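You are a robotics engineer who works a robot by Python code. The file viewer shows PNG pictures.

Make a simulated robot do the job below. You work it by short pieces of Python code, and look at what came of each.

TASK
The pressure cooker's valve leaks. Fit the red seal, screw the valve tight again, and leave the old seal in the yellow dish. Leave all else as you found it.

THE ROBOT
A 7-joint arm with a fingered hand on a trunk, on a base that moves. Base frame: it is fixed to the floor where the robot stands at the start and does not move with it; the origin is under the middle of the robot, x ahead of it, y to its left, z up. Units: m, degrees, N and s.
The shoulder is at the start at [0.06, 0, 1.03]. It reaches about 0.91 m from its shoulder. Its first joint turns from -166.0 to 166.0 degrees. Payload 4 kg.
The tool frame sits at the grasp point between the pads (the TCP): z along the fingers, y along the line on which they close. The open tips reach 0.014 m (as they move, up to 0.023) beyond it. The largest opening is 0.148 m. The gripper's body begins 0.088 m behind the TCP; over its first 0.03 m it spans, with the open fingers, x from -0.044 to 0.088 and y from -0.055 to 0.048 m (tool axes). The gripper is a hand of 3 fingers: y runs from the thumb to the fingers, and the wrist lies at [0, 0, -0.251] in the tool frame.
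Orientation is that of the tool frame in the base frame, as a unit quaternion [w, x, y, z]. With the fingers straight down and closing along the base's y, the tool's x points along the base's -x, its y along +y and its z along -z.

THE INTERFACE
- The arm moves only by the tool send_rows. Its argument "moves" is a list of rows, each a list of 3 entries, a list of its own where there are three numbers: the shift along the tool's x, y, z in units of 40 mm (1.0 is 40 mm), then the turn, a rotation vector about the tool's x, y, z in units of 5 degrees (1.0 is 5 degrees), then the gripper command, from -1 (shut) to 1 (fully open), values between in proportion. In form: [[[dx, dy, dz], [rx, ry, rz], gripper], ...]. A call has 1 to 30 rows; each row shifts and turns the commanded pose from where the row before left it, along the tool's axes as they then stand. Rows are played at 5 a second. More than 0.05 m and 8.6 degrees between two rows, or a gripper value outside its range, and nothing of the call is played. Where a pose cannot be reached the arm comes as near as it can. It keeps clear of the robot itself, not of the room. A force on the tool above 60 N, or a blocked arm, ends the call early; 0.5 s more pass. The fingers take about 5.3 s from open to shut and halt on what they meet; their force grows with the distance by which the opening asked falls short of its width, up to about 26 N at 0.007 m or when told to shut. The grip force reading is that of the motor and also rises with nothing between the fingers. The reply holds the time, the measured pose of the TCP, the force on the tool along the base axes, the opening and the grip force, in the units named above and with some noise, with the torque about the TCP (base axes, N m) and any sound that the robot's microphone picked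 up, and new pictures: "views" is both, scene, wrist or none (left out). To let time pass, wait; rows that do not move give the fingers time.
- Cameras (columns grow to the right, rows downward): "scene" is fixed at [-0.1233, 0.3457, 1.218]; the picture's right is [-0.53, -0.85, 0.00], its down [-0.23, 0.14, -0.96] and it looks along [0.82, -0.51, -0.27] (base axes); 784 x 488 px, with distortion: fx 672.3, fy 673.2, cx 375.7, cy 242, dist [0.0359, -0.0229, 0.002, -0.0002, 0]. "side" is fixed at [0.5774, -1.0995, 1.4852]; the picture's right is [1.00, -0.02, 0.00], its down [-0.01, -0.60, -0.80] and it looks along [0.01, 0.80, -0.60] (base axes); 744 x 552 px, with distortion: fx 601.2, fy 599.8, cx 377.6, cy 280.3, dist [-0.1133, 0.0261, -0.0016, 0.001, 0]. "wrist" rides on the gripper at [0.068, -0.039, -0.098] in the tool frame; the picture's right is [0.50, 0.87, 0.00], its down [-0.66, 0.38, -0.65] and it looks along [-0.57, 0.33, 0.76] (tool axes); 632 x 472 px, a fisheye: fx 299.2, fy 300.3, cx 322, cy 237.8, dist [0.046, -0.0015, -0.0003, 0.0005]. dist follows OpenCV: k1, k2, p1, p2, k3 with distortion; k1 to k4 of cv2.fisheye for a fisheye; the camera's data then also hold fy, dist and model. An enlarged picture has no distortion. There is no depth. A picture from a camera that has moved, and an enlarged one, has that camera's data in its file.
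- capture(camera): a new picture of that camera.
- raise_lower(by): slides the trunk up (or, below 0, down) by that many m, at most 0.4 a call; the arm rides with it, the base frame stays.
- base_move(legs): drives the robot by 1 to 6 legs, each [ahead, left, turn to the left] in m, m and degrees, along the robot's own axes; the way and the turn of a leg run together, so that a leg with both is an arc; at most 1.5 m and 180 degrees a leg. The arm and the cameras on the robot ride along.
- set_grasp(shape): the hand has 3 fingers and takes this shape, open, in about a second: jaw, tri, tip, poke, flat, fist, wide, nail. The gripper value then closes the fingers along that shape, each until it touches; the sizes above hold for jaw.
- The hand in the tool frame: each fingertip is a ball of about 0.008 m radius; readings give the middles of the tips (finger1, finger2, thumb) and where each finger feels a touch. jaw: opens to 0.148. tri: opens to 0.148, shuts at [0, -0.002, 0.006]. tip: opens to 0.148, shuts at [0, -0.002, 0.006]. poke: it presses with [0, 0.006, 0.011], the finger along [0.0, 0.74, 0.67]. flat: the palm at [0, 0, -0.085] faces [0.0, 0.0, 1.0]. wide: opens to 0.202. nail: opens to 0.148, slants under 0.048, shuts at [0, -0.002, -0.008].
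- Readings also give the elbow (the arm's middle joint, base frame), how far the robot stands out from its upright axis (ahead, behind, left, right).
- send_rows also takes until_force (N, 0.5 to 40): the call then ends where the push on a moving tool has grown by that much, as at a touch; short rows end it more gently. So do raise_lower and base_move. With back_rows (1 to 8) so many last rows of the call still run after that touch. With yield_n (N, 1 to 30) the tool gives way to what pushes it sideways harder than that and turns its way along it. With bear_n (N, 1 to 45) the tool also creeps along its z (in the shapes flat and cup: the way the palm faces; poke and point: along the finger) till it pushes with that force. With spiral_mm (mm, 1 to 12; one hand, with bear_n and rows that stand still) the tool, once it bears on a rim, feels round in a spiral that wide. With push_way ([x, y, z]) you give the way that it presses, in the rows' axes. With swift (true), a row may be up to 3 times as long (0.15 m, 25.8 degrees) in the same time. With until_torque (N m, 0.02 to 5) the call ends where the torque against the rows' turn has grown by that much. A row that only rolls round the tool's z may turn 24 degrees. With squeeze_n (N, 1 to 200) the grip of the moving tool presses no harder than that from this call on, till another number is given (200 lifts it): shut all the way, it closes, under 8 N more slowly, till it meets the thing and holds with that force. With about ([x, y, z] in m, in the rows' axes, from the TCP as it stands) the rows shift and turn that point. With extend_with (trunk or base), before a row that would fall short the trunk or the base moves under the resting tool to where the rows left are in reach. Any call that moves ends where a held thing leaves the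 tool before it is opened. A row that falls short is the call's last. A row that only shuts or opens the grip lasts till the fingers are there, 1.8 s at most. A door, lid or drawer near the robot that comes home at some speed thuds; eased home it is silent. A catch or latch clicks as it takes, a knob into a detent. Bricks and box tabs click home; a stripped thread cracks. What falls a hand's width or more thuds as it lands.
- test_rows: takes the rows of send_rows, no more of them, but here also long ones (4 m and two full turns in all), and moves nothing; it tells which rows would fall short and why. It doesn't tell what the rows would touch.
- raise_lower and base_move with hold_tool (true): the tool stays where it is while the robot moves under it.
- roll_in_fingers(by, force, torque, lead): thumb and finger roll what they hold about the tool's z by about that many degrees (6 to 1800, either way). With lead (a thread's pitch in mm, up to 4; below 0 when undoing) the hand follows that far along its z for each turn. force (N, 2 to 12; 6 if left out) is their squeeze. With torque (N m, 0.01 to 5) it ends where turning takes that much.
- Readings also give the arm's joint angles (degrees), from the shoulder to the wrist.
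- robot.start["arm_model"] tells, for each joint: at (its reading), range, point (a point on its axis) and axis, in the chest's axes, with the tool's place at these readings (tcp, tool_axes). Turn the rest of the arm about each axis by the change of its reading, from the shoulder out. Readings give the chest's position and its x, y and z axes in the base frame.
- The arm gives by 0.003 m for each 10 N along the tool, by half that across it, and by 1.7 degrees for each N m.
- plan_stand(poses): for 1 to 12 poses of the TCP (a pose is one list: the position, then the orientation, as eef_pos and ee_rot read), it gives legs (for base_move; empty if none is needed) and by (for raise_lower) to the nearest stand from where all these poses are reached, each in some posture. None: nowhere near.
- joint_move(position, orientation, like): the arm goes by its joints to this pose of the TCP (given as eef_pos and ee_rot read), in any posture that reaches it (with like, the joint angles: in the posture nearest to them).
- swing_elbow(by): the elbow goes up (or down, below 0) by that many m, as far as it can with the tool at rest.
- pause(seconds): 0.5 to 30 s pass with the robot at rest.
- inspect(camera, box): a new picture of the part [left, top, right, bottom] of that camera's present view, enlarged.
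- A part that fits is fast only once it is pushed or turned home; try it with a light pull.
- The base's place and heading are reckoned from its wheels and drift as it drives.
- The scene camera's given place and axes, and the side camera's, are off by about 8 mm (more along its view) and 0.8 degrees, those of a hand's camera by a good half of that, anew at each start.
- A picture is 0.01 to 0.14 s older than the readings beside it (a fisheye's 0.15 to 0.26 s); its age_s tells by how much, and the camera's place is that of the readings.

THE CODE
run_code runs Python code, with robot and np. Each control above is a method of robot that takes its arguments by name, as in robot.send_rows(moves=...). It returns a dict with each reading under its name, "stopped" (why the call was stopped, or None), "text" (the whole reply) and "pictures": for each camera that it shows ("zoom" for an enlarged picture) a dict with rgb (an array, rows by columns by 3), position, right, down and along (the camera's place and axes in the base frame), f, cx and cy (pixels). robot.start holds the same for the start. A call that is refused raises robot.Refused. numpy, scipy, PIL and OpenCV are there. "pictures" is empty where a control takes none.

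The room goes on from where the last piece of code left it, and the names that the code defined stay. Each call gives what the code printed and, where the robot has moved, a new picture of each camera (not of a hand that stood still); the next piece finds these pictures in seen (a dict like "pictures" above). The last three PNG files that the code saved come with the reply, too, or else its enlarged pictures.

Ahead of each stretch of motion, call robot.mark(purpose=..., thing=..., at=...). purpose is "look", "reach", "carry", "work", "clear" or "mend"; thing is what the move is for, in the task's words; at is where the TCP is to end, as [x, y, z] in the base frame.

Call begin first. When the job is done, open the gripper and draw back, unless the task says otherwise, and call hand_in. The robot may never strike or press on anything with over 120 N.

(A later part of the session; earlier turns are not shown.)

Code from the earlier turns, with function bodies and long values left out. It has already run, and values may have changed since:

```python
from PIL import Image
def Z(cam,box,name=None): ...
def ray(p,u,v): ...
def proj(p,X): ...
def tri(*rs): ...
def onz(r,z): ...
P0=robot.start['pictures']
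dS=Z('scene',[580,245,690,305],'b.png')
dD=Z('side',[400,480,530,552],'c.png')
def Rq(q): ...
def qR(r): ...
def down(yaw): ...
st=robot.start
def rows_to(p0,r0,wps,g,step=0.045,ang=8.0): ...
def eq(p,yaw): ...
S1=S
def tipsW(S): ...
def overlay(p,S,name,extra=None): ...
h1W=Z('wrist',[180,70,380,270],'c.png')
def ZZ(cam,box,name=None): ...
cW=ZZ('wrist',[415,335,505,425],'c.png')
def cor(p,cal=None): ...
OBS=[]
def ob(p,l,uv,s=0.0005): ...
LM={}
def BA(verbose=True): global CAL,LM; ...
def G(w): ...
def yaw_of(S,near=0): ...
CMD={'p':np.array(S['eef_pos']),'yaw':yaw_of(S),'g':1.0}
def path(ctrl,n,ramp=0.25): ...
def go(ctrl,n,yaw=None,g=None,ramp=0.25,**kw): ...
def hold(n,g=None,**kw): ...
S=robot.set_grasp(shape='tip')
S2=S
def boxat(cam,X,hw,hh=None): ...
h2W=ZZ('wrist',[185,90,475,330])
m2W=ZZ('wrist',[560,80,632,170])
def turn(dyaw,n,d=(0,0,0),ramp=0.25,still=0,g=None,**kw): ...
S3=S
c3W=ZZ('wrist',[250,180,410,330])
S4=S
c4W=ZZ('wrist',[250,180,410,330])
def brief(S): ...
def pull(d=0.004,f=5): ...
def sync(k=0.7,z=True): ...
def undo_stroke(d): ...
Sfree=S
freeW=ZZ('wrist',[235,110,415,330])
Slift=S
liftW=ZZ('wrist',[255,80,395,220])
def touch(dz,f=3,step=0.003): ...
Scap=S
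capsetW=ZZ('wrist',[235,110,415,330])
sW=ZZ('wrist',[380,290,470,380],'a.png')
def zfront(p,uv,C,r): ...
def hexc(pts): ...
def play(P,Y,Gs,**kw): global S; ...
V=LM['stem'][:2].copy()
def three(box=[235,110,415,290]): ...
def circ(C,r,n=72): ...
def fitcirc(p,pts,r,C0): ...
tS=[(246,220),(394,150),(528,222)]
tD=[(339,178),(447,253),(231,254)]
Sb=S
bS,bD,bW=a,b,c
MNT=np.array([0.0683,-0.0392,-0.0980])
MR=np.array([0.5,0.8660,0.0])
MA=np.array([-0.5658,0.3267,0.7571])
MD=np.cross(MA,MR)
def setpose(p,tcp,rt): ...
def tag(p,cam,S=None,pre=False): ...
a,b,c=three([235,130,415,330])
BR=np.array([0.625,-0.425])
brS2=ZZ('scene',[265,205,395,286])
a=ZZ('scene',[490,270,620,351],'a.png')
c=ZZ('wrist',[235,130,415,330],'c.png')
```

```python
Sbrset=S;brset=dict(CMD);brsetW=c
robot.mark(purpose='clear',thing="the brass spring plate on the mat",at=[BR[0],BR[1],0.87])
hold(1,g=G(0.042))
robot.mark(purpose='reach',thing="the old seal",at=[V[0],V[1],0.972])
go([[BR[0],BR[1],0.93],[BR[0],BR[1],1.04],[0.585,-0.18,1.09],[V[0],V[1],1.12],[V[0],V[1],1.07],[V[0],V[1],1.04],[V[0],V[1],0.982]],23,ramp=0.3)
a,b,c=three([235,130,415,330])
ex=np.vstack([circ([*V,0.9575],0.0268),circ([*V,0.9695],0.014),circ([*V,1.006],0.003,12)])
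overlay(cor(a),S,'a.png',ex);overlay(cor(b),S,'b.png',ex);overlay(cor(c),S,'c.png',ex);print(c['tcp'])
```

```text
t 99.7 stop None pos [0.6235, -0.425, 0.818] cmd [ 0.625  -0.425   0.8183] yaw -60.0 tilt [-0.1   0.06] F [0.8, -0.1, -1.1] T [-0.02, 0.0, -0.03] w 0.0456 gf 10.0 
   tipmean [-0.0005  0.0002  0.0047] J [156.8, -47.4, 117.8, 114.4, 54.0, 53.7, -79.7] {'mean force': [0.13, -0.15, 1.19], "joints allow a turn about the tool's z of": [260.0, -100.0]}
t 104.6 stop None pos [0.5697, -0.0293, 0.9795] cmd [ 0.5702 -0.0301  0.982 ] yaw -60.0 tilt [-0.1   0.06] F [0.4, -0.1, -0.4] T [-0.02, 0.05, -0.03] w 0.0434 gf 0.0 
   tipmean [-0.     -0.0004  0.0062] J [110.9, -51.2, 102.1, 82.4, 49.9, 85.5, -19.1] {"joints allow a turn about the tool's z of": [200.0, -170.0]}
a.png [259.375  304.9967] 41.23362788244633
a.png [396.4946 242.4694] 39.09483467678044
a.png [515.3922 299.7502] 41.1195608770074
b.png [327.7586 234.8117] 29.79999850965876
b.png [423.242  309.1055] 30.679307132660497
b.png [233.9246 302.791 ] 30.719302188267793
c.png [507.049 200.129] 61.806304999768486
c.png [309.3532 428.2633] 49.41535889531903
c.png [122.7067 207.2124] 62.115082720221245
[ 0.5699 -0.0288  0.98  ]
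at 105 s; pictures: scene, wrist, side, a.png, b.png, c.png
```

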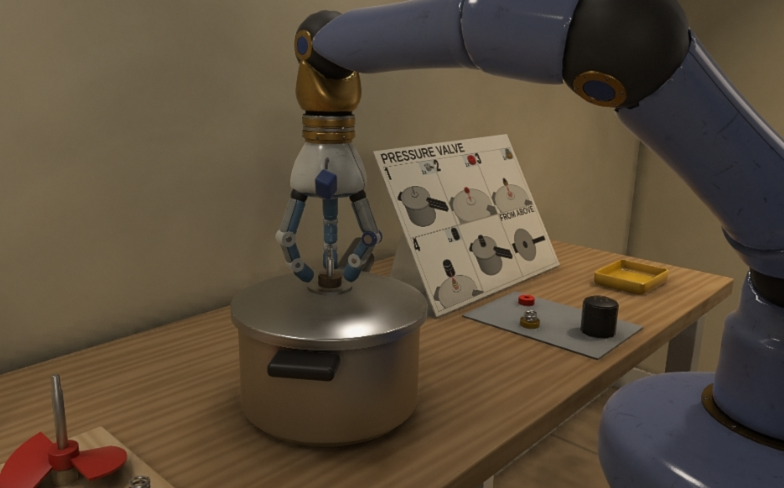

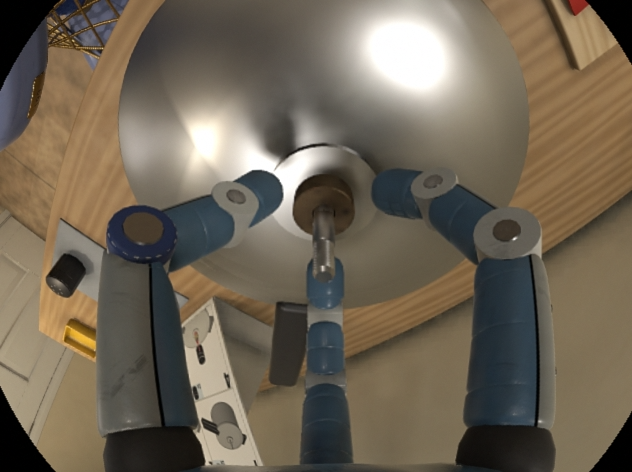

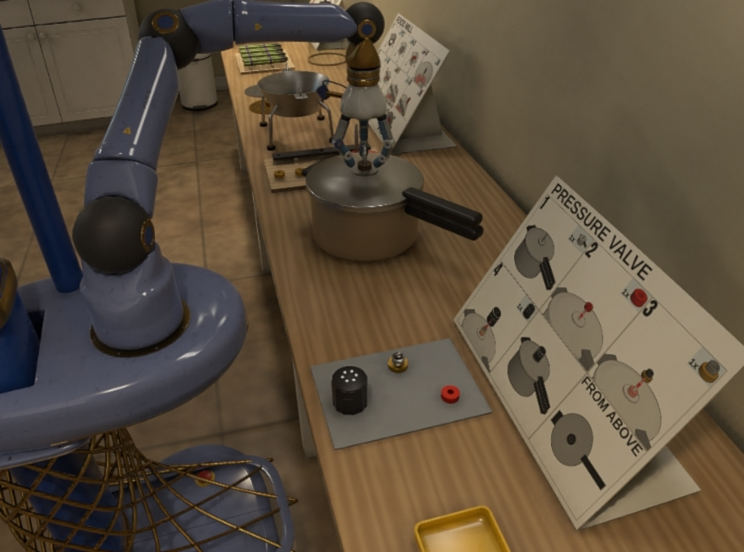

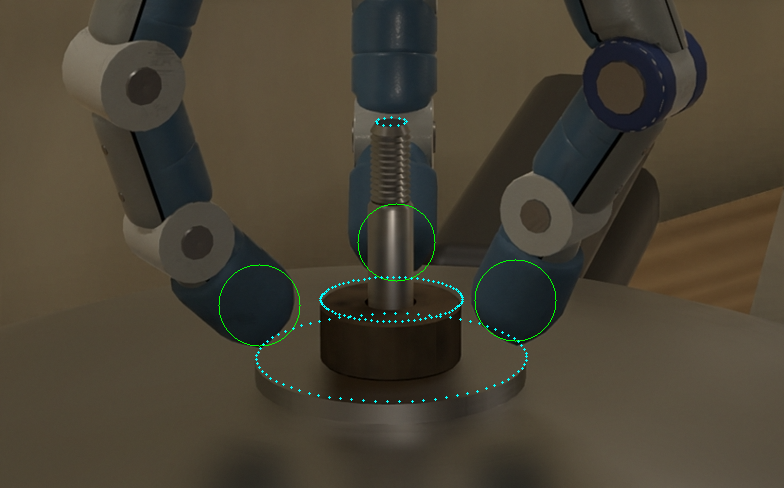

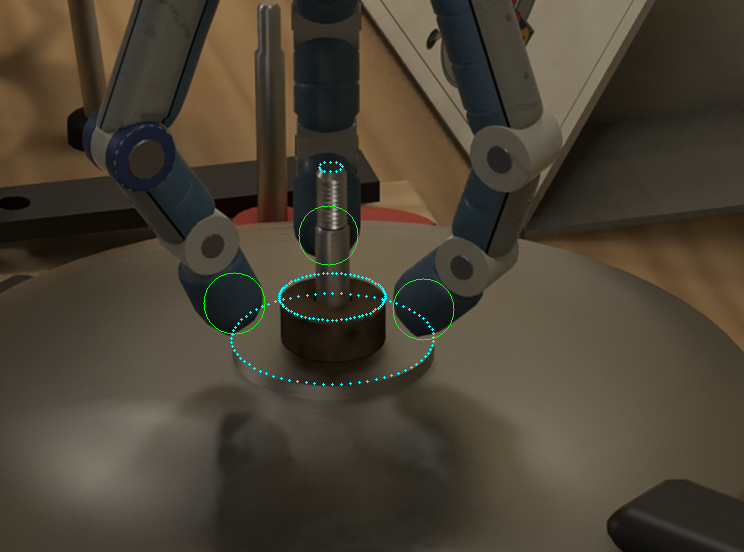

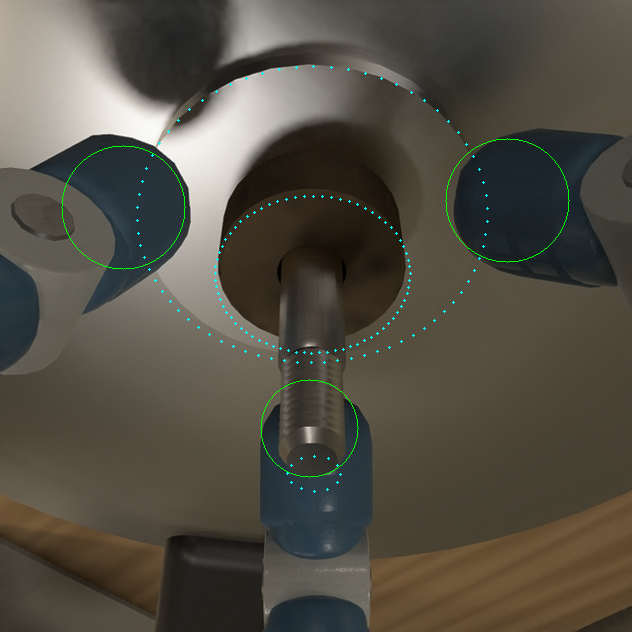

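```python
CMD['p']=np.array([0.5692,-0.0296,0.9803])
go([[V[0],V[1],0.978],[V[0],V[1],0.9725]],3,g=G(0.038),ramp=0.3)
hold(2,g=-1,squeeze_n=10)
osS,osD,osW=three([235,130,415,330]);Sos=S
c1=tri(ray(cor(dS),110,222),ray(cor(dD),490,218));c2=tri(ray(cor(dS),447,305),ray(cor(dD),92,318));print(c1,c2)
zr=(c1[0][2]+c2[0][2])/2
DC=np.array([onz(ray(cor(dS),*uv),zr) for uv in [(110,222),(447,305),(628,205),(300,135)]]);print(DC,DC.mean(0));D=DC.mean(0)[:2]
robot.mark(purpose='carry',thing="the old seal, to the yellow dish",at=[D[0],D[1],0.82])
go([CMD['p']+[0,0,0.058]],8,ramp=0.3,until_force=6)
osS2=ZZ('scene',[265,205,395,286],'a.png');osD2=ZZ('side',[320,110,420,180],'b.png');osW2=ZZ('wrist',[235,130,415,330]);Sos2=S
rows=rows_to(S['eef_pos'],Rq(S['ee_rot']),[([0.6,-0.25,1.05],down(-60)),([0.65,-0.6,1.0],down(-60)),([D[0],D[1],0.92],down(-60)),([D[0],D[1],0.82],down(-60))],-1,step=0.1)
print(robot.test_rows(moves=rows)['text'])
```

```text
t 105.7 stop None pos [0.5698, -0.0296, 0.9741] cmd [ 0.5702 -0.0301  0.9725] yaw -60.0 tilt [-0.06 -0.1 ] F [-0.1, 0.2, 0.1] T [-0.01, 0.0, 0.02] w 0.0377 gf 0.1 
   tipmean [ 0.0002 -0.0002  0.006 ] J [110.9, -51.6, 102.4, 83.1, 50.3, 84.7, -19.6] {"joints allow a turn about the tool's z of": [200.0, -170.0]}
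t 107.0 stop None pos [0.5698, -0.0292, 0.9745] cmd [ 0.5702 -0.0301  0.9725] yaw -60.2 tilt [0. 0.] F [-0.6, 0.4, 0.5] T [0.02, -0.02, 0.0] w 0.0225 gf 6.6 
   tipmean [-0.0001  0.0003  0.0063] J [111.0, -51.6, 102.4, 83.0, 50.2, 84.8, -19.5] {'mean force': [-0.16, 0.16, -0.13], 'touch': [[0.0117, 0.0067, 0.0057], [-0.0122, 0.0061, 0.0066], [-0.0002, -0.0135, 0.0061]], "joints allow a turn about the tool's z of": [200.0, -170.0]}
(array([ 0.72  , -0.6931,  0.8261]), [0.0001, 0.0001]) (array([ 0.6309, -0.7154,  0.8257]), [0.0005, 0.0005])
[[ 0.7206 -0.6937  0.8259]
 [ 0.6298 -0.7146  0.8259]
 [ 0.6605 -0.8323  0.8259]
 [ 0.7495 -0.8077  0.8259]] [ 0.6901 -0.7621  0.8259]
t 109.9 stop None pos [0.5703, -0.0303, 1.0325] cmd [ 0.5702 -0.0301  1.0305] yaw -60.0 tilt [0. 0.] F [-0.4, 0.0, 0.4] T [0.0, -0.04, 0.01] w 0.0234 gf 9.7 
   tipmean [-0.0002  0.0002  0.0055] J [112.4, -48.4, 100.4, 75.8, 47.5, 91.8, -16.8] {'touch': [[0.0115, 0.0071, 0.0053], [-0.0135, 0.0063, 0.0071], [0.0002, -0.0134, 0.007]], "joints allow a turn about the tool's z of": [200.0, -170.0]}
would fall short: row 7, 8, 9, 10, 11 (row 7: joint 1 at its end (1 is at the shoulder); short by 0.076 m and 0.0 degrees; another posture of the arm reaches the last pose; with extend_with the robot looks for a place from which the rows are in reach)
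fingertips at the last pose, as now bent (base frame): [[0.69, -0.743, 0.814], [0.707, -0.771, 0.814], [0.674, -0.771, 0.813]]
at 110 s; pictures: scene, wrist, side, c.png, a.png, b.png
```

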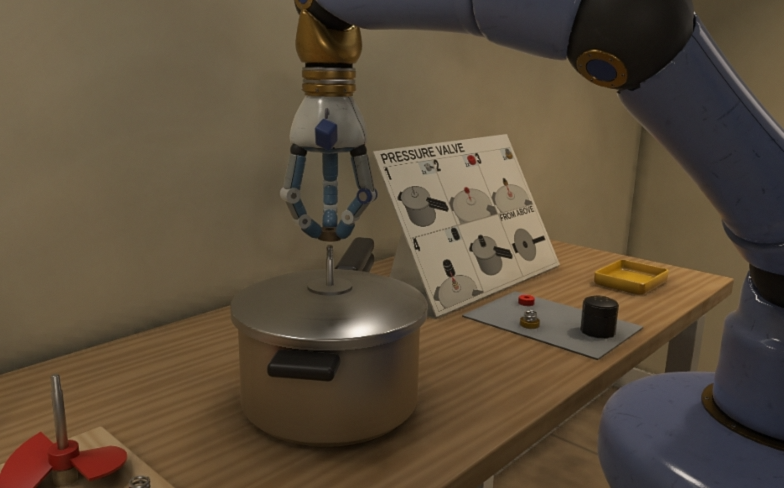

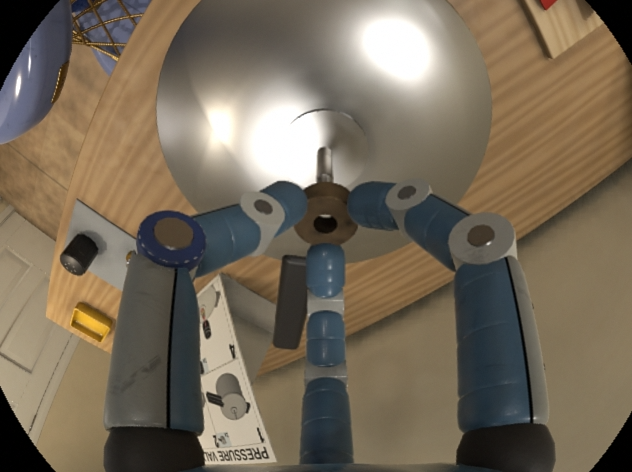

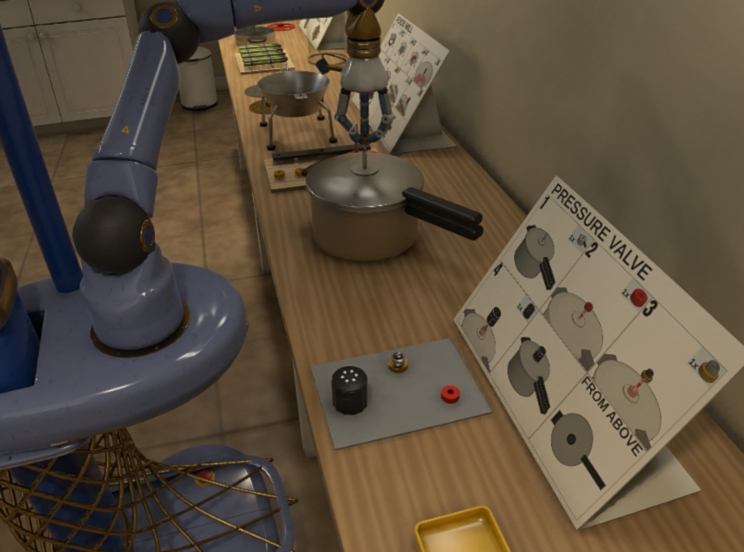

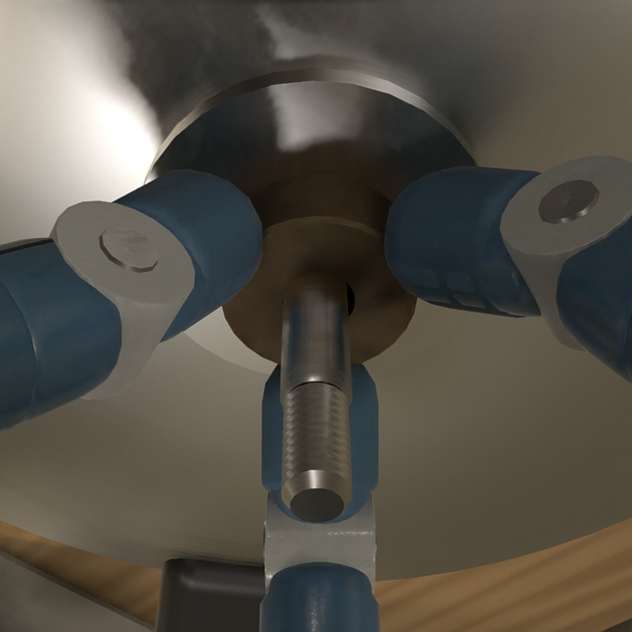

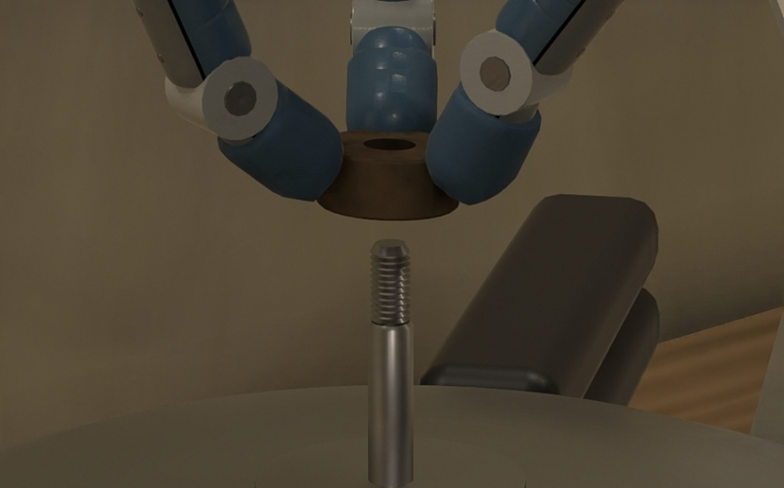

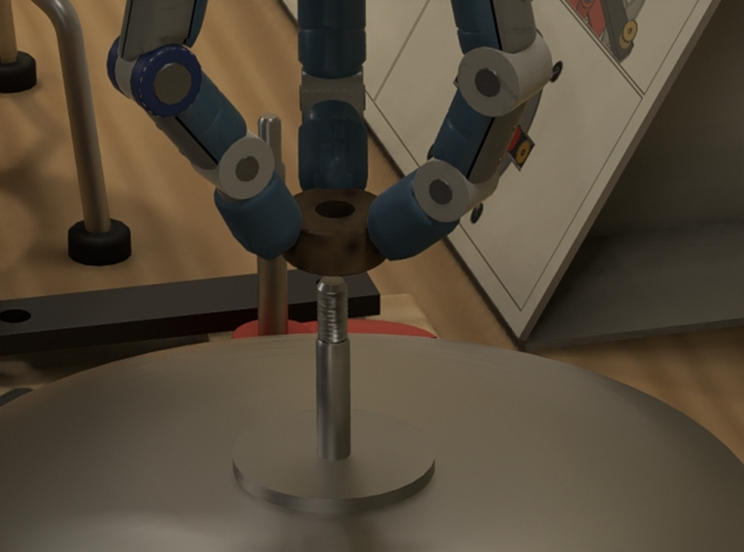

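```python
def mkrows(P,Y,g):
    rows=[];p=CMD['p'];y=CMD['yaw']
    for p1,y1 in zip(P,Y):
        rows.append([[float(v) for v in down(y).inv().apply(np.array(p1)-p)/0.04],[0.,0.,float(-(y1-y)/5)],float(g)]);p=p1;y=y1
    return rows
D=np.array([0.686,-0.756])
for xm,zm in [(0.60,1.08),(0.55,1.12),(0.55,1.18),(0.50,1.15),(0.52,1.25)]:
  for yaw in (-60,-20,20):
    ctrl=[[V[0],V[1],1.08],[xm,-0.25,zm],[xm,-0.5,zm],[D[0],D[1],1.06],[D[0],D[1],0.93],[D[0],D[1],0.832]]
    P,s=path(ctrl,30,0.22)
    t=robot.test_rows(moves=mkrows(P,CMD['yaw']+s*(yaw-CMD['yaw']),-1))['text']
    print(xm,zm,yaw,P[:,2].max().round(3),np.linalg.norm(np.diff(P,axis=0),axis=1).max().round(3),t[:130].replace('\n',' | '))
```

```text
0.6 1.08 -60 1.071 0.037 would fall short: row 18, 19, 20, 21, 22, 23, 24, 25, 26 (row 18: joint 1 at its end (1 is at the shoulder); short by 0.034 m and 
0.6 1.08 -20 1.071 0.037 would fall short: row 18, 19, 20, 21, 22, 23, 24, 25, 26 (row 18: joint 1 at its end (1 is at the shoulder); short by 0.034 m and 
0.6 1.08 20 1.071 0.037 would fall short: row 18, 19, 20, 21, 22, 23, 24, 25, 28 (row 18: joint 1 at its end (1 is at the shoulder); short by 0.034 m and 
0.55 1.12 -60 1.093 0.038 would fall short: row 18, 19, 20, 21, 22, 23, 24, 25, 26 (row 18: joint 1 at its end (1 is at the shoulder); short by 0.024 m and 
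0.55 1.12 -20 1.093 0.038 would fall short: row 18, 19, 20, 21, 22, 23, 24, 25, 26 (row 18: joint 1 at its end (1 is at the shoulder); short by 0.025 m and 
0.55 1.12 20 1.093 0.038 would fall short: row 18, 19, 20, 21, 22, 23, 24, 25, 26 (row 18: joint 1 at its end (1 is at the shoulder); short by 0.025 m and 
0.55 1.18 -60 1.128 0.039 would fall short: row 18, 19, 20, 21, 22, 23, 24, 25, 26 (row 18: joint 1 at its end (1 is at the shoulder); short by 0.037 m and 
0.55 1.18 -20 1.128 0.039 would fall short: row 18, 19, 20, 21, 22, 23, 24, 25, 26 (row 18: joint 1 at its end (1 is at the shoulder); short by 0.037 m and 
0.55 1.18 20 1.128 0.039 would fall short: row 18, 19, 20, 21, 22, 23, 24, 25, 27 (row 18: joint 1 at its end (1 is at the shoulder); short by 0.037 m and 
0.5 1.15 -60 1.11 0.039 every row is in reach | fingertips at the last pose, as now bent (base frame): [[0.685, -0.738, 0.828], [0.702, -0.766, 0.828], [0.6
0.5 1.15 -20 1.11 0.039 every row is in reach | fingertips at the last pose, as now bent (base frame): [[0.674, -0.742, 0.828], [0.705, -0.752, 0.828], [0.6
0.5 1.15 20 1.11 0.039 every row is in reach | fingertips at the last pose, as now bent (base frame): [[0.667, -0.753, 0.828], [0.698, -0.741, 0.828], [0.6
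0.52 1.25 -60 1.169 0.041 every row is in reach | fingertips at the last pose, as now bent (base frame): [[0.685, -0.738, 0.827], [0.703, -0.766, 0.827], [0.6
0.52 1.25 -20 1.169 0.041 every row is in reach | fingertips at the last pose, as now bent (base frame): [[0.674, -0.742, 0.827], [0.705, -0.752, 0.827], [0.6
0.52 1.25 20 1.169 0.041 every row is in reach | fingertips at the last pose, as now bent (base frame): [[0.668, -0.753, 0.827], [0.699, -0.741, 0.827], [0.6
at 110 s; pictures: scene, wrist, side
```

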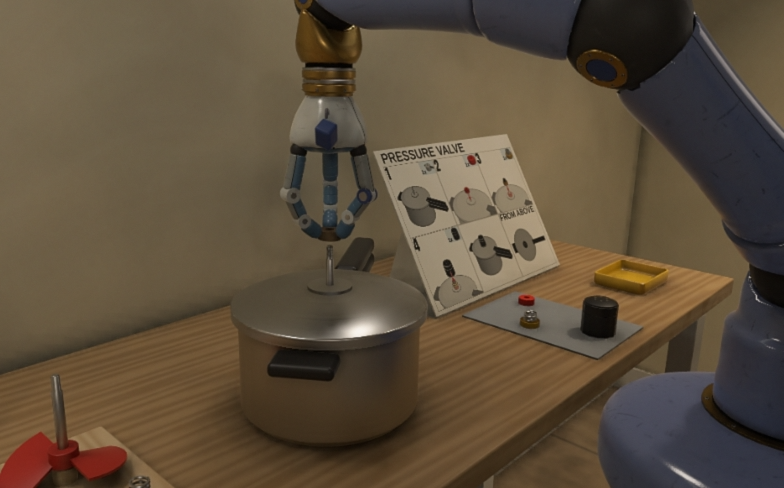

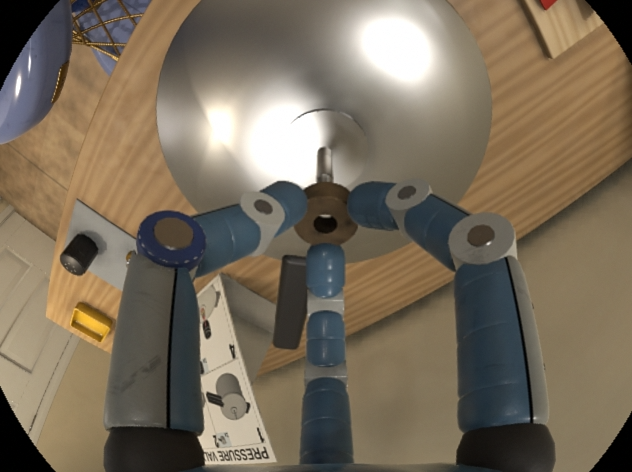

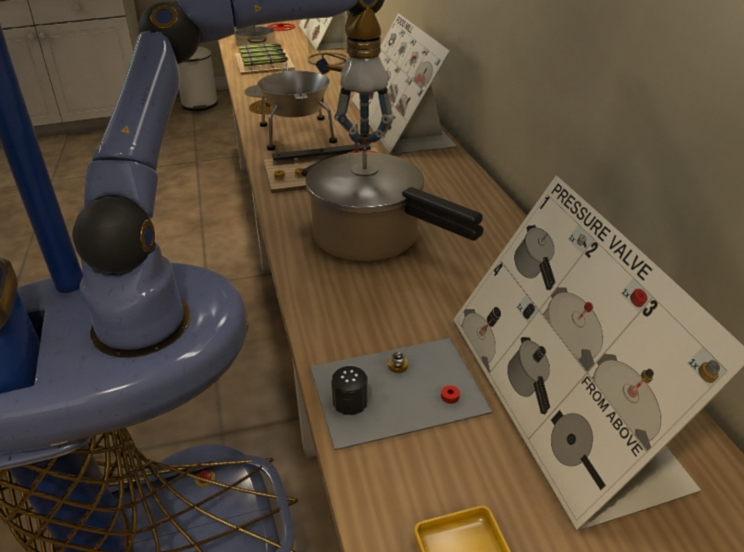

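```python
xm,zm=0.485,1.155
ctrl=[[V[0],V[1],1.08],[xm,-0.25,zm],[xm,-0.5,zm],[D[0],D[1],1.06],[D[0],D[1],0.93],[D[0],D[1],0.834]]
P,s=path(ctrl,30,0.22)
t=robot.test_rows(moves=mkrows(P,[CMD['yaw']]*30,-1))['text'];print(t)
if t.startswith('every'):
    go(ctrl,30,ramp=0.22)
    if not S['stopped']: touch(0.021,2.5)
a=ZZ('scene',[570,225,700,306],'a.png')
```

```text
every row is in reach
fingertips at the last pose, as now bent (base frame): [[0.685, -0.738, 0.83], [0.703, -0.766, 0.83], [0.67, -0.765, 0.829]]
t 116.8 stop None pos [0.6859, -0.7566, 0.835] cmd [ 0.686 -0.756  0.834] yaw -60.1 tilt [-0.04  0.16] F [-0.1, 1.0, -0.9] T [0.01, -0.01, -0.02] w 0.0226 gf 9.6 
   tipmean [-0.0004  0.0003  0.0059] J [73.1, 60.0, 36.2, 59.6, -33.1, 69.6, -51.9] {'touch': [[0.0122, 0.0052, 0.006], [-0.0125, 0.0063, 0.0072], [-0.0007, -0.0138, 0.0067]], "joints allow a turn about the tool's z of": [250.0, -130.0]}
t 118.5 stop stopped in row 6: the force on the tool changed by as much as was asked; the commanded pose now lies on the row's line, as far along as the tool got pos [0.6862, -0.756, 0.8223] cmd [ 0.686  -0.756   0.8223] yaw -60.1 tilt [0. 0.] F [0.2, -0.4, 1.3] T [0.0, 0.0, 0.01] w 0.0226 gf 10.5 
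   tipmean [-0.0003  0.0008  0.0055] J [73.9, 61.4, 37.7, 60.5, -35.3, 68.3, -50.7] {'touch': [[0.0116, 0.0059, 0.006], [-0.0134, 0.0062, 0.0065], [-0.0001, -0.0132, 0.0051]], "joints allow a turn about the tool's z of": [250.0, -130.0]}
at 119 s; pictures: scene, wrist, side, a.png
```

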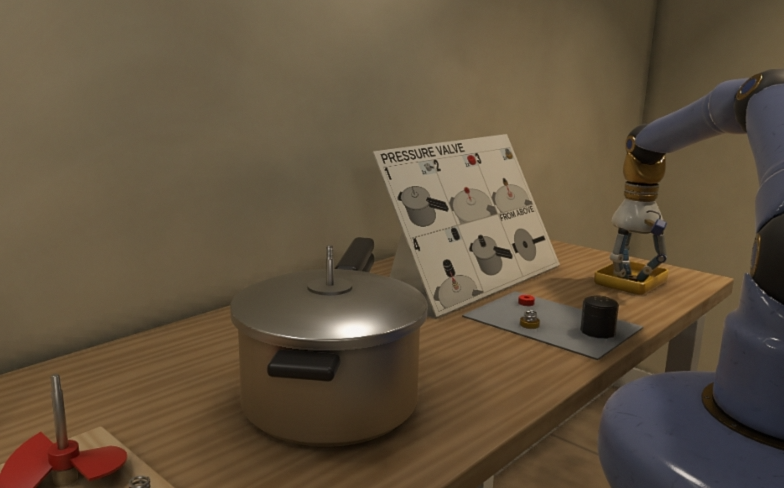

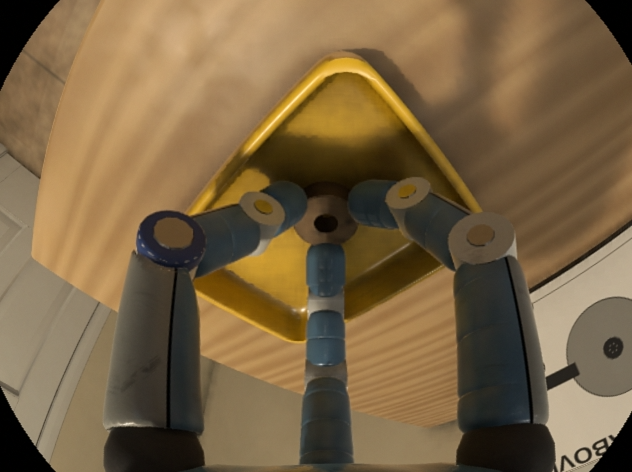

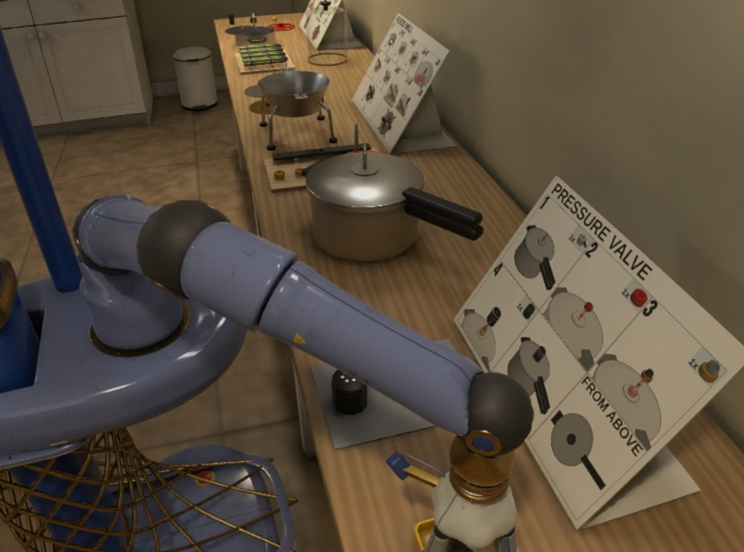

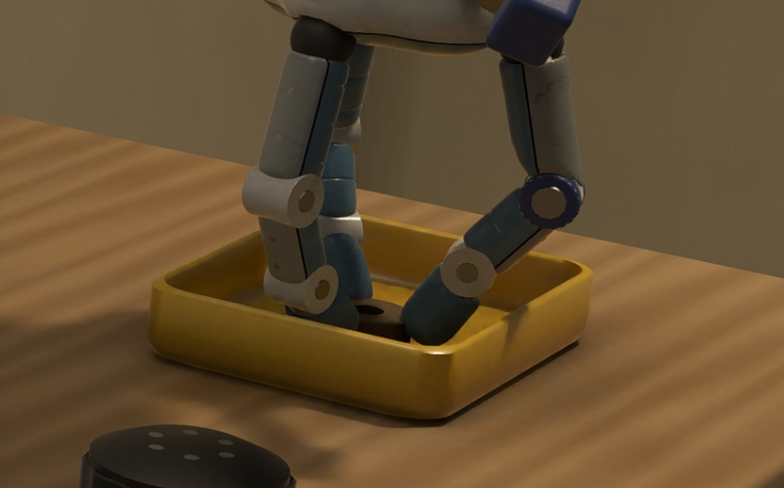

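```python
RS=LM['seal'][:2].copy()
robot.mark(purpose='clear',thing="the old seal in the yellow dish",at=[D[0],D[1],0.87])
hold(1,g=G(0.035))
robot.mark(purpose='reach',thing="the red seal",at=[RS[0],RS[1],0.819])
P,s=path([[D[0],D[1],0.88],[D[0],D[1],0.93],[RS[0]-0.01,RS[1],0.93],[RS[0],RS[1],0.89],[RS[0],RS[1],0.831]],15,0.3)
ws=np.interp(s,[0,0.15,0.6,1],[0.035,0.035,0.042,0.042])
play(P,[CMD['yaw']]*len(P),[G(w) for w in ws])
a=ZZ('scene',[465,255,595,336]);b=ZZ('side',[400,355,500,430]);c=ZZ('wrist',[235,130,415,330])
ex=np.vstack([circ([*RS,0.8168],0.014),circ([*RS,0.8168],0.005,16)])
overlay(cor(a),S,'a.png',ex);overlay(cor(b),S,'b.png',ex);overlay(cor(c),S,'c.png',ex);print(c['tcp'])
```

```text
t 119.7 stop None pos [0.6862, -0.756, 0.8218] cmd [ 0.686  -0.756   0.8223] yaw -59.9 tilt [-0.1   0.06] F [-1.2, -0.6, 0.4] T [0.0, 0.01, 0.03] w 0.0346 gf 0.0 
   tipmean [0.     0.0002 0.0055] J [73.9, 61.5, 37.7, 60.5, -35.3, 68.3, -50.7] {'mean force': [0.06, 0.25, 0.61], "joints allow a turn about the tool's z of": [250.0, -130.0]}
t 123.1 stop None pos [0.699, -0.4906, 0.8319] cmd [ 0.6978 -0.4917  0.831 ] yaw -60.1 tilt [-0.04  0.16] F [-1.0, 0.4, 0.4] T [-0.02, 0.0, -0.02] w 0.0414 gf 0.1 
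   tipmean [-0.0001  0.0003  0.0059] J [58.0, 44.9, 39.7, 93.5, -33.7, 54.2, -18.0] {"joints allow a turn about the tool's z of": [260.0, -170.0]}
a.png [297.7334 239.964 ] 27.761173179116934
a.png [343.8298 194.3371] 26.785103904222886
a.png [467.9433 240.999 ] 27.72592697500763
b.png [368.535  132.5025] 37.8465926525636
b.png [515.0397 285.3303] 39.267271837602195
b.png [268.9388 285.2376] 39.334110442840654
c.png [512.1315 209.0703] 62.053370094752275
c.png [320.7318 433.4723] 49.614010566100646
c.png [128.0104 205.8268] 62.284187870875186
[ 0.6992 -0.4906  0.8319]
at 123 s; pictures: scene, wrist, side, a.png, b.png, c.png
```

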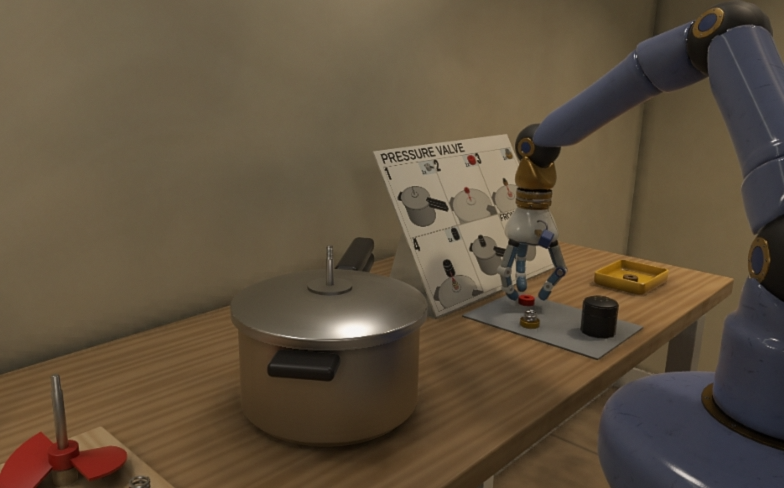

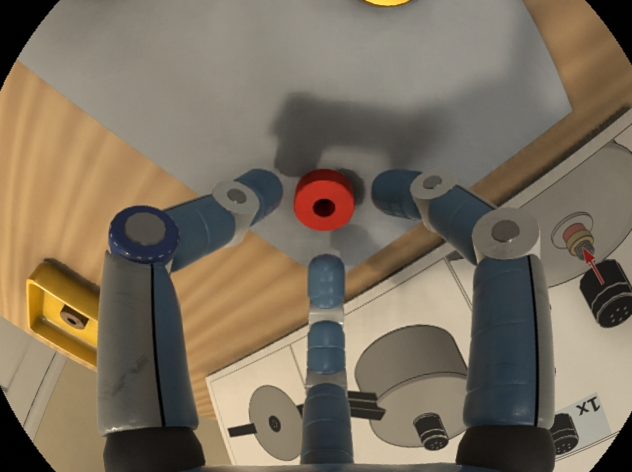

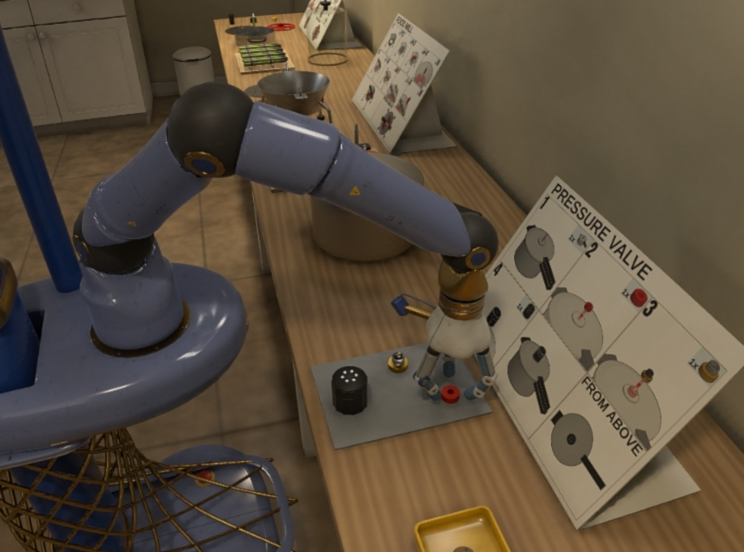

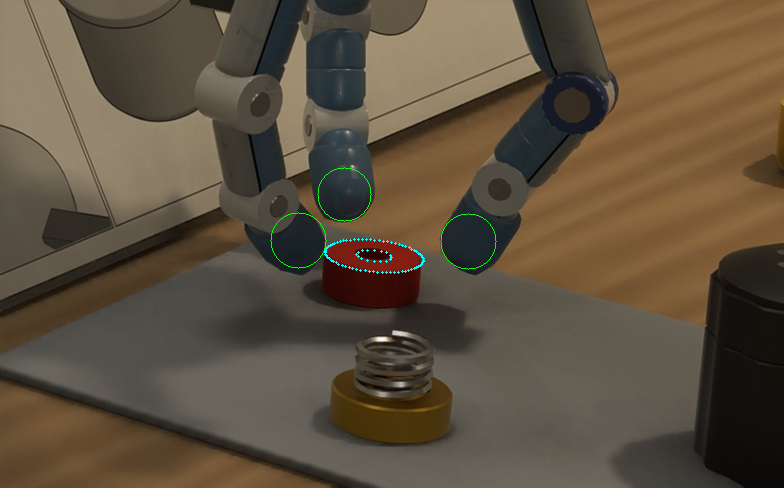

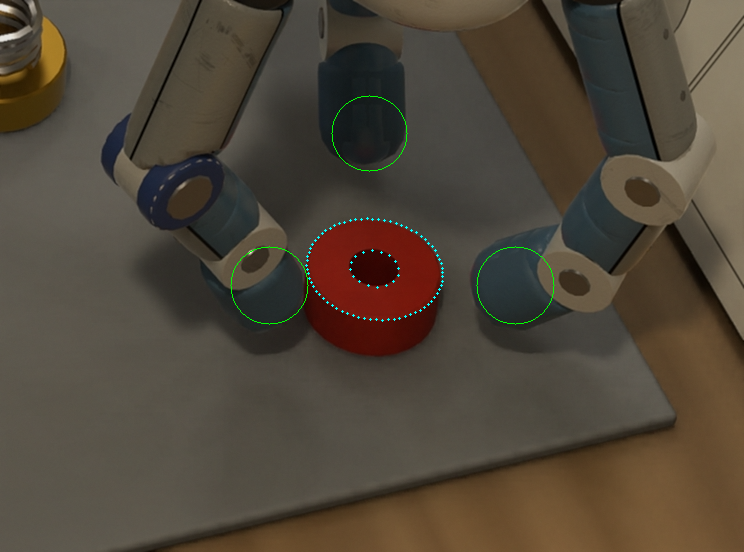

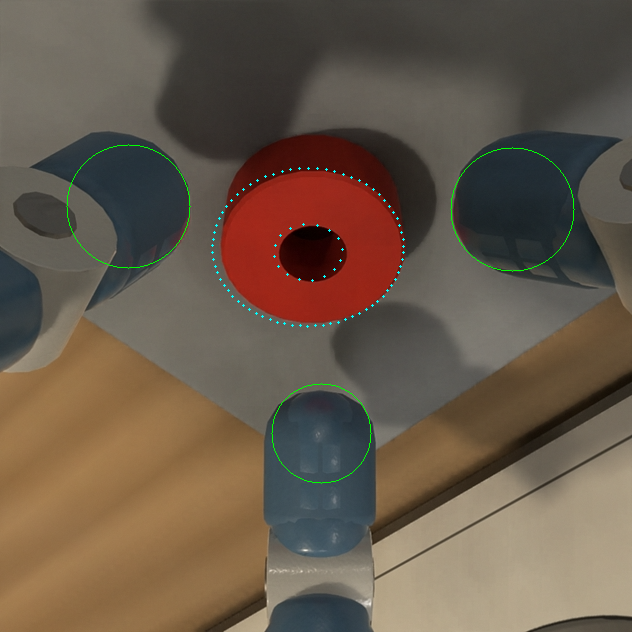

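```python
CMD['p']=np.array([0.6985,-0.4908,0.8322])
go([[RS[0],RS[1],0.829],[RS[0],RS[1],0.8203]],3,g=G(0.037),ramp=0.3)
hold(3,g=-1,squeeze_n=10)
rW=ZZ('wrist',[235,130,415,330])
if 0.02<S['gripper_width']<0.028:
    robot.mark(purpose='carry',thing="the red seal, onto the valve's stem",at=[V[0],V[1],0.974])
    ctrl=[[RS[0],RS[1],0.93],[RS[0]-0.02,RS[1]+0.02,1.04],[0.63,-0.25,1.07],[V[0],V[1],1.10],[V[0],V[1],1.06],[V[0],V[1],1.030]]
    print(path(ctrl,22,0.3)[0])
    go(ctrl,22,ramp=0.3)
a=ZZ('scene',[265,205,395,286],'a.png');b=ZZ('side',[320,110,420,180],'b.png');c=ZZ('wrist',[235,130,415,330])
Image.fromarray(np.hstack([c['rgb'],osW2['rgb']])).save('c.png')
```

```text
t 124.0 stop None pos [0.6981, -0.4924, 0.8188] cmd [ 0.6978 -0.4917  0.8203] yaw -60.1 tilt [-0.04  0.16] F [-0.8, -0.2, 0.8] T [0.03, 0.04, 0.01] w 0.0363 gf 0.1 
   tipmean [-0.0002  0.0002  0.0057] J [57.7, 45.9, 38.7, 94.1, -34.4, 52.6, -17.7] {'touch': [None, None, [-0.0016, -0.0278, 0.015]], "joints allow a turn about the tool's z of": [260.0, -170.0]}
t 125.5 stop None pos [0.6983, -0.4923, 0.8186] cmd [ 0.6978 -0.4917  0.8203] yaw -60.1 tilt [-0.04  0.16] F [0.3, 0.1, 0.5] T [-0.02, 0.04, -0.01] w 0.0249 gf 7.1 
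   tipmean [0.0004 0.001  0.0044] J [57.7, 45.9, 38.8, 94.1, -34.4, 52.6, -17.7] {'mean force': [-0.21, -0.05, 0.21], 'touch': [[0.013, 0.0059, 0.0048], [-0.0107, 0.0089, 0.0049], [0.0009, -0.0126, 0.0047]], "joints allow a turn about the tool's z of": [260.0, -170.0]}
[[ 0.6978 -0.4917  0.8234]
 [ 0.6977 -0.4916  0.8326]
 [ 0.6973 -0.4909  0.8479]
 [ 0.6961 -0.4886  0.8693]
 [ 0.6934 -0.4825  0.8961]
 [ 0.6886 -0.4693  0.9268]
 [ 0.6811 -0.446   0.9583]
 [ 0.6722 -0.4163  0.9844]
 [ 0.6627 -0.3828  1.0052]
 [ 0.653  -0.3472  1.022 ]
 [ 0.6432 -0.3103  1.0356]
 [ 0.6332 -0.2725  1.0466]
 [ 0.6232 -0.2342  1.0554]
 [ 0.6132 -0.1954  1.0621]
 [ 0.6031 -0.1564  1.0667]
 [ 0.5931 -0.1177  1.0687]
 [ 0.5846 -0.085   1.0676]
 [ 0.5778 -0.0586  1.0632]
 [ 0.5728 -0.0397  1.0545]
 [ 0.5705 -0.0313  1.0422]
 [ 0.5702 -0.0301  1.0331]
 [ 0.5702 -0.0301  1.03  ]]
t 130.2 stop None pos [0.5677, -0.0325, 1.0296] cmd [ 0.5702 -0.0301  1.03  ] yaw -60.1 tilt [-0.1   0.06] F [0.1, -0.3, 0.3] T [0.01, 0.03, 0.0] w 0.0248 gf 7.0 
   tipmean [0.0004 0.001  0.0044] J [6.9, 34.2, 52.8, 77.1, -26.9, 81.6, 33.0] {'touch': [[0.0126, 0.0069, 0.0053], [-0.0108, 0.0094, 0.0052], [0.0011, -0.012, 0.005]], "joints allow a turn about the tool's z of": [150.0, -230.0]}
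at 130 s; pictures: scene, wrist, side, a.png, b.png, c.png
```

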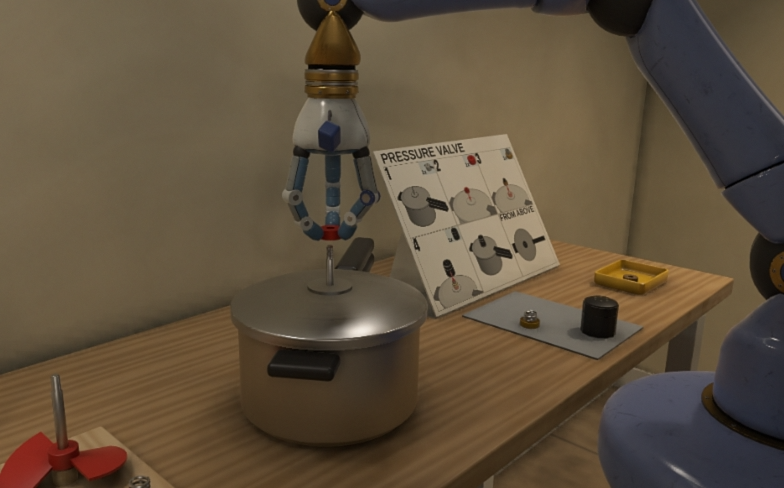

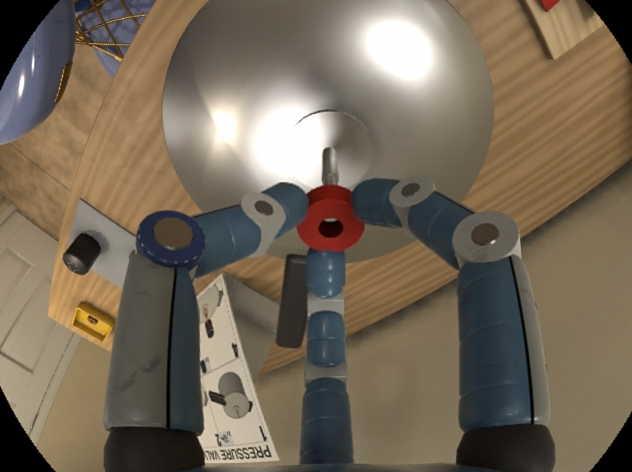

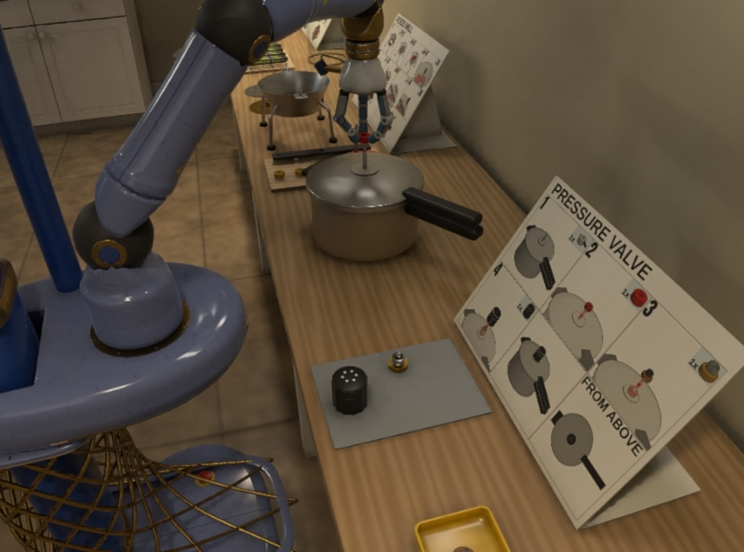

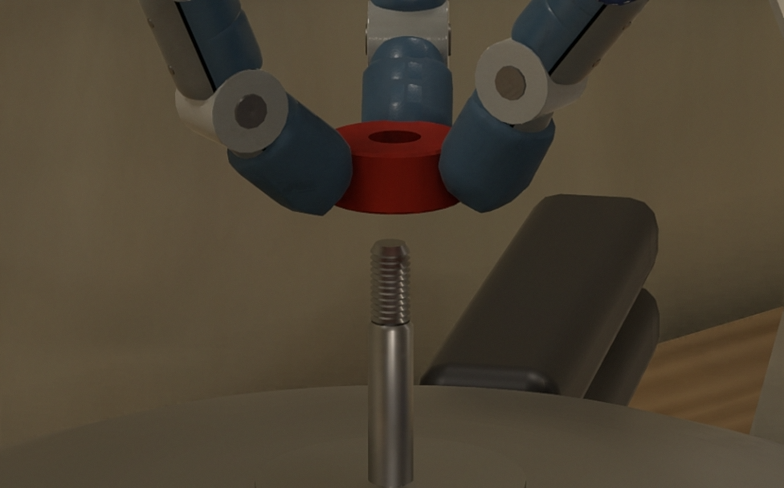

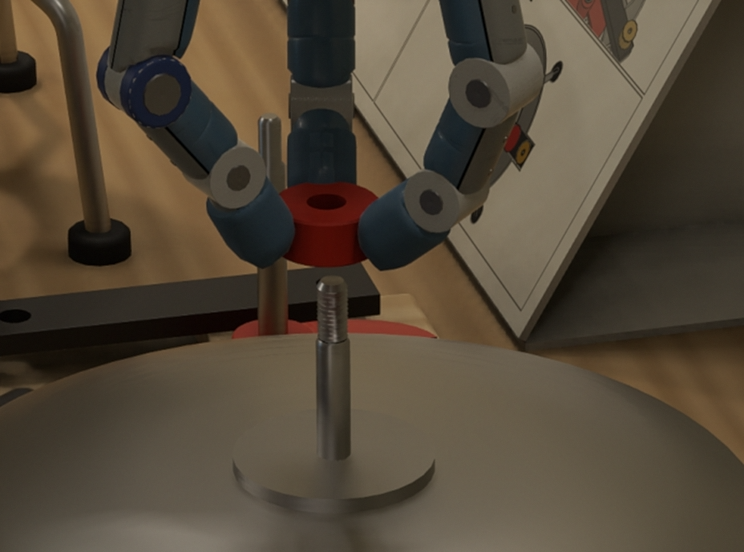

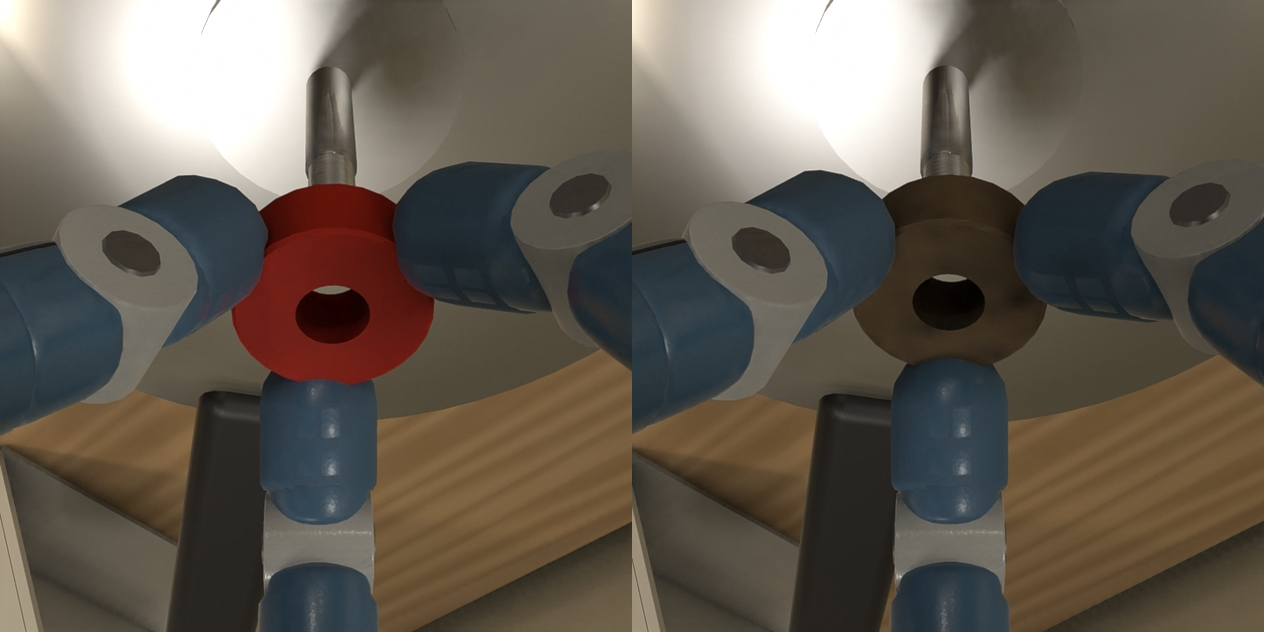

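```python
h,e=tri(ray(cor(a),394.5,136.5),ray(cor(b),326,202));t,e2=tri(ray(cor(a),390,243),ray(cor(b),331.3,280));print(h,e,t,e2,h-t)
print('old',tri(ray(cor(osS2),389.5,144),ray(cor(osD2),335,209))[0]-t)
STEM=t
d=t-h;p=CMD['p'].copy()
go([p+[d[0],d[1],-0.002],p+[d[0],d[1],d[2]+0.012+0.002]],3,ramp=0.3)
a=ZZ('scene',[265,205,395,286],'a.png');b=ZZ('side',[320,110,420,180],'b.png')
```

```text
[ 0.5693 -0.0305  1.0273] [0.0, 0.0] [ 0.5704 -0.03    1.0057] [0.0, 0.0] [-0.0011 -0.0005  0.0216]
old [ 0.0012 -0.0006  0.0197]
t 131.3 stop None pos [0.5699, -0.0312, 1.0213] cmd [ 0.5713 -0.0296  1.0224] yaw -60.1 tilt [-0.04  0.16] F [-0.3, 0.3, -0.1] T [-0.02, 0.01, 0.02] w 0.0248 gf 7.0 
   tipmean [0.0004 0.001  0.0044] J [7.0, 34.6, 52.5, 77.8, -27.1, 80.5, 33.1] {'touch': [[0.0135, 0.0066, 0.005], [-0.0107, 0.0086, 0.0048], [0.0013, -0.0111, 0.0057]], "joints allow a turn about the tool's z of": [150.0, -230.0]}
at 131 s; pictures: scene, wrist, side, a.png, b.png
```

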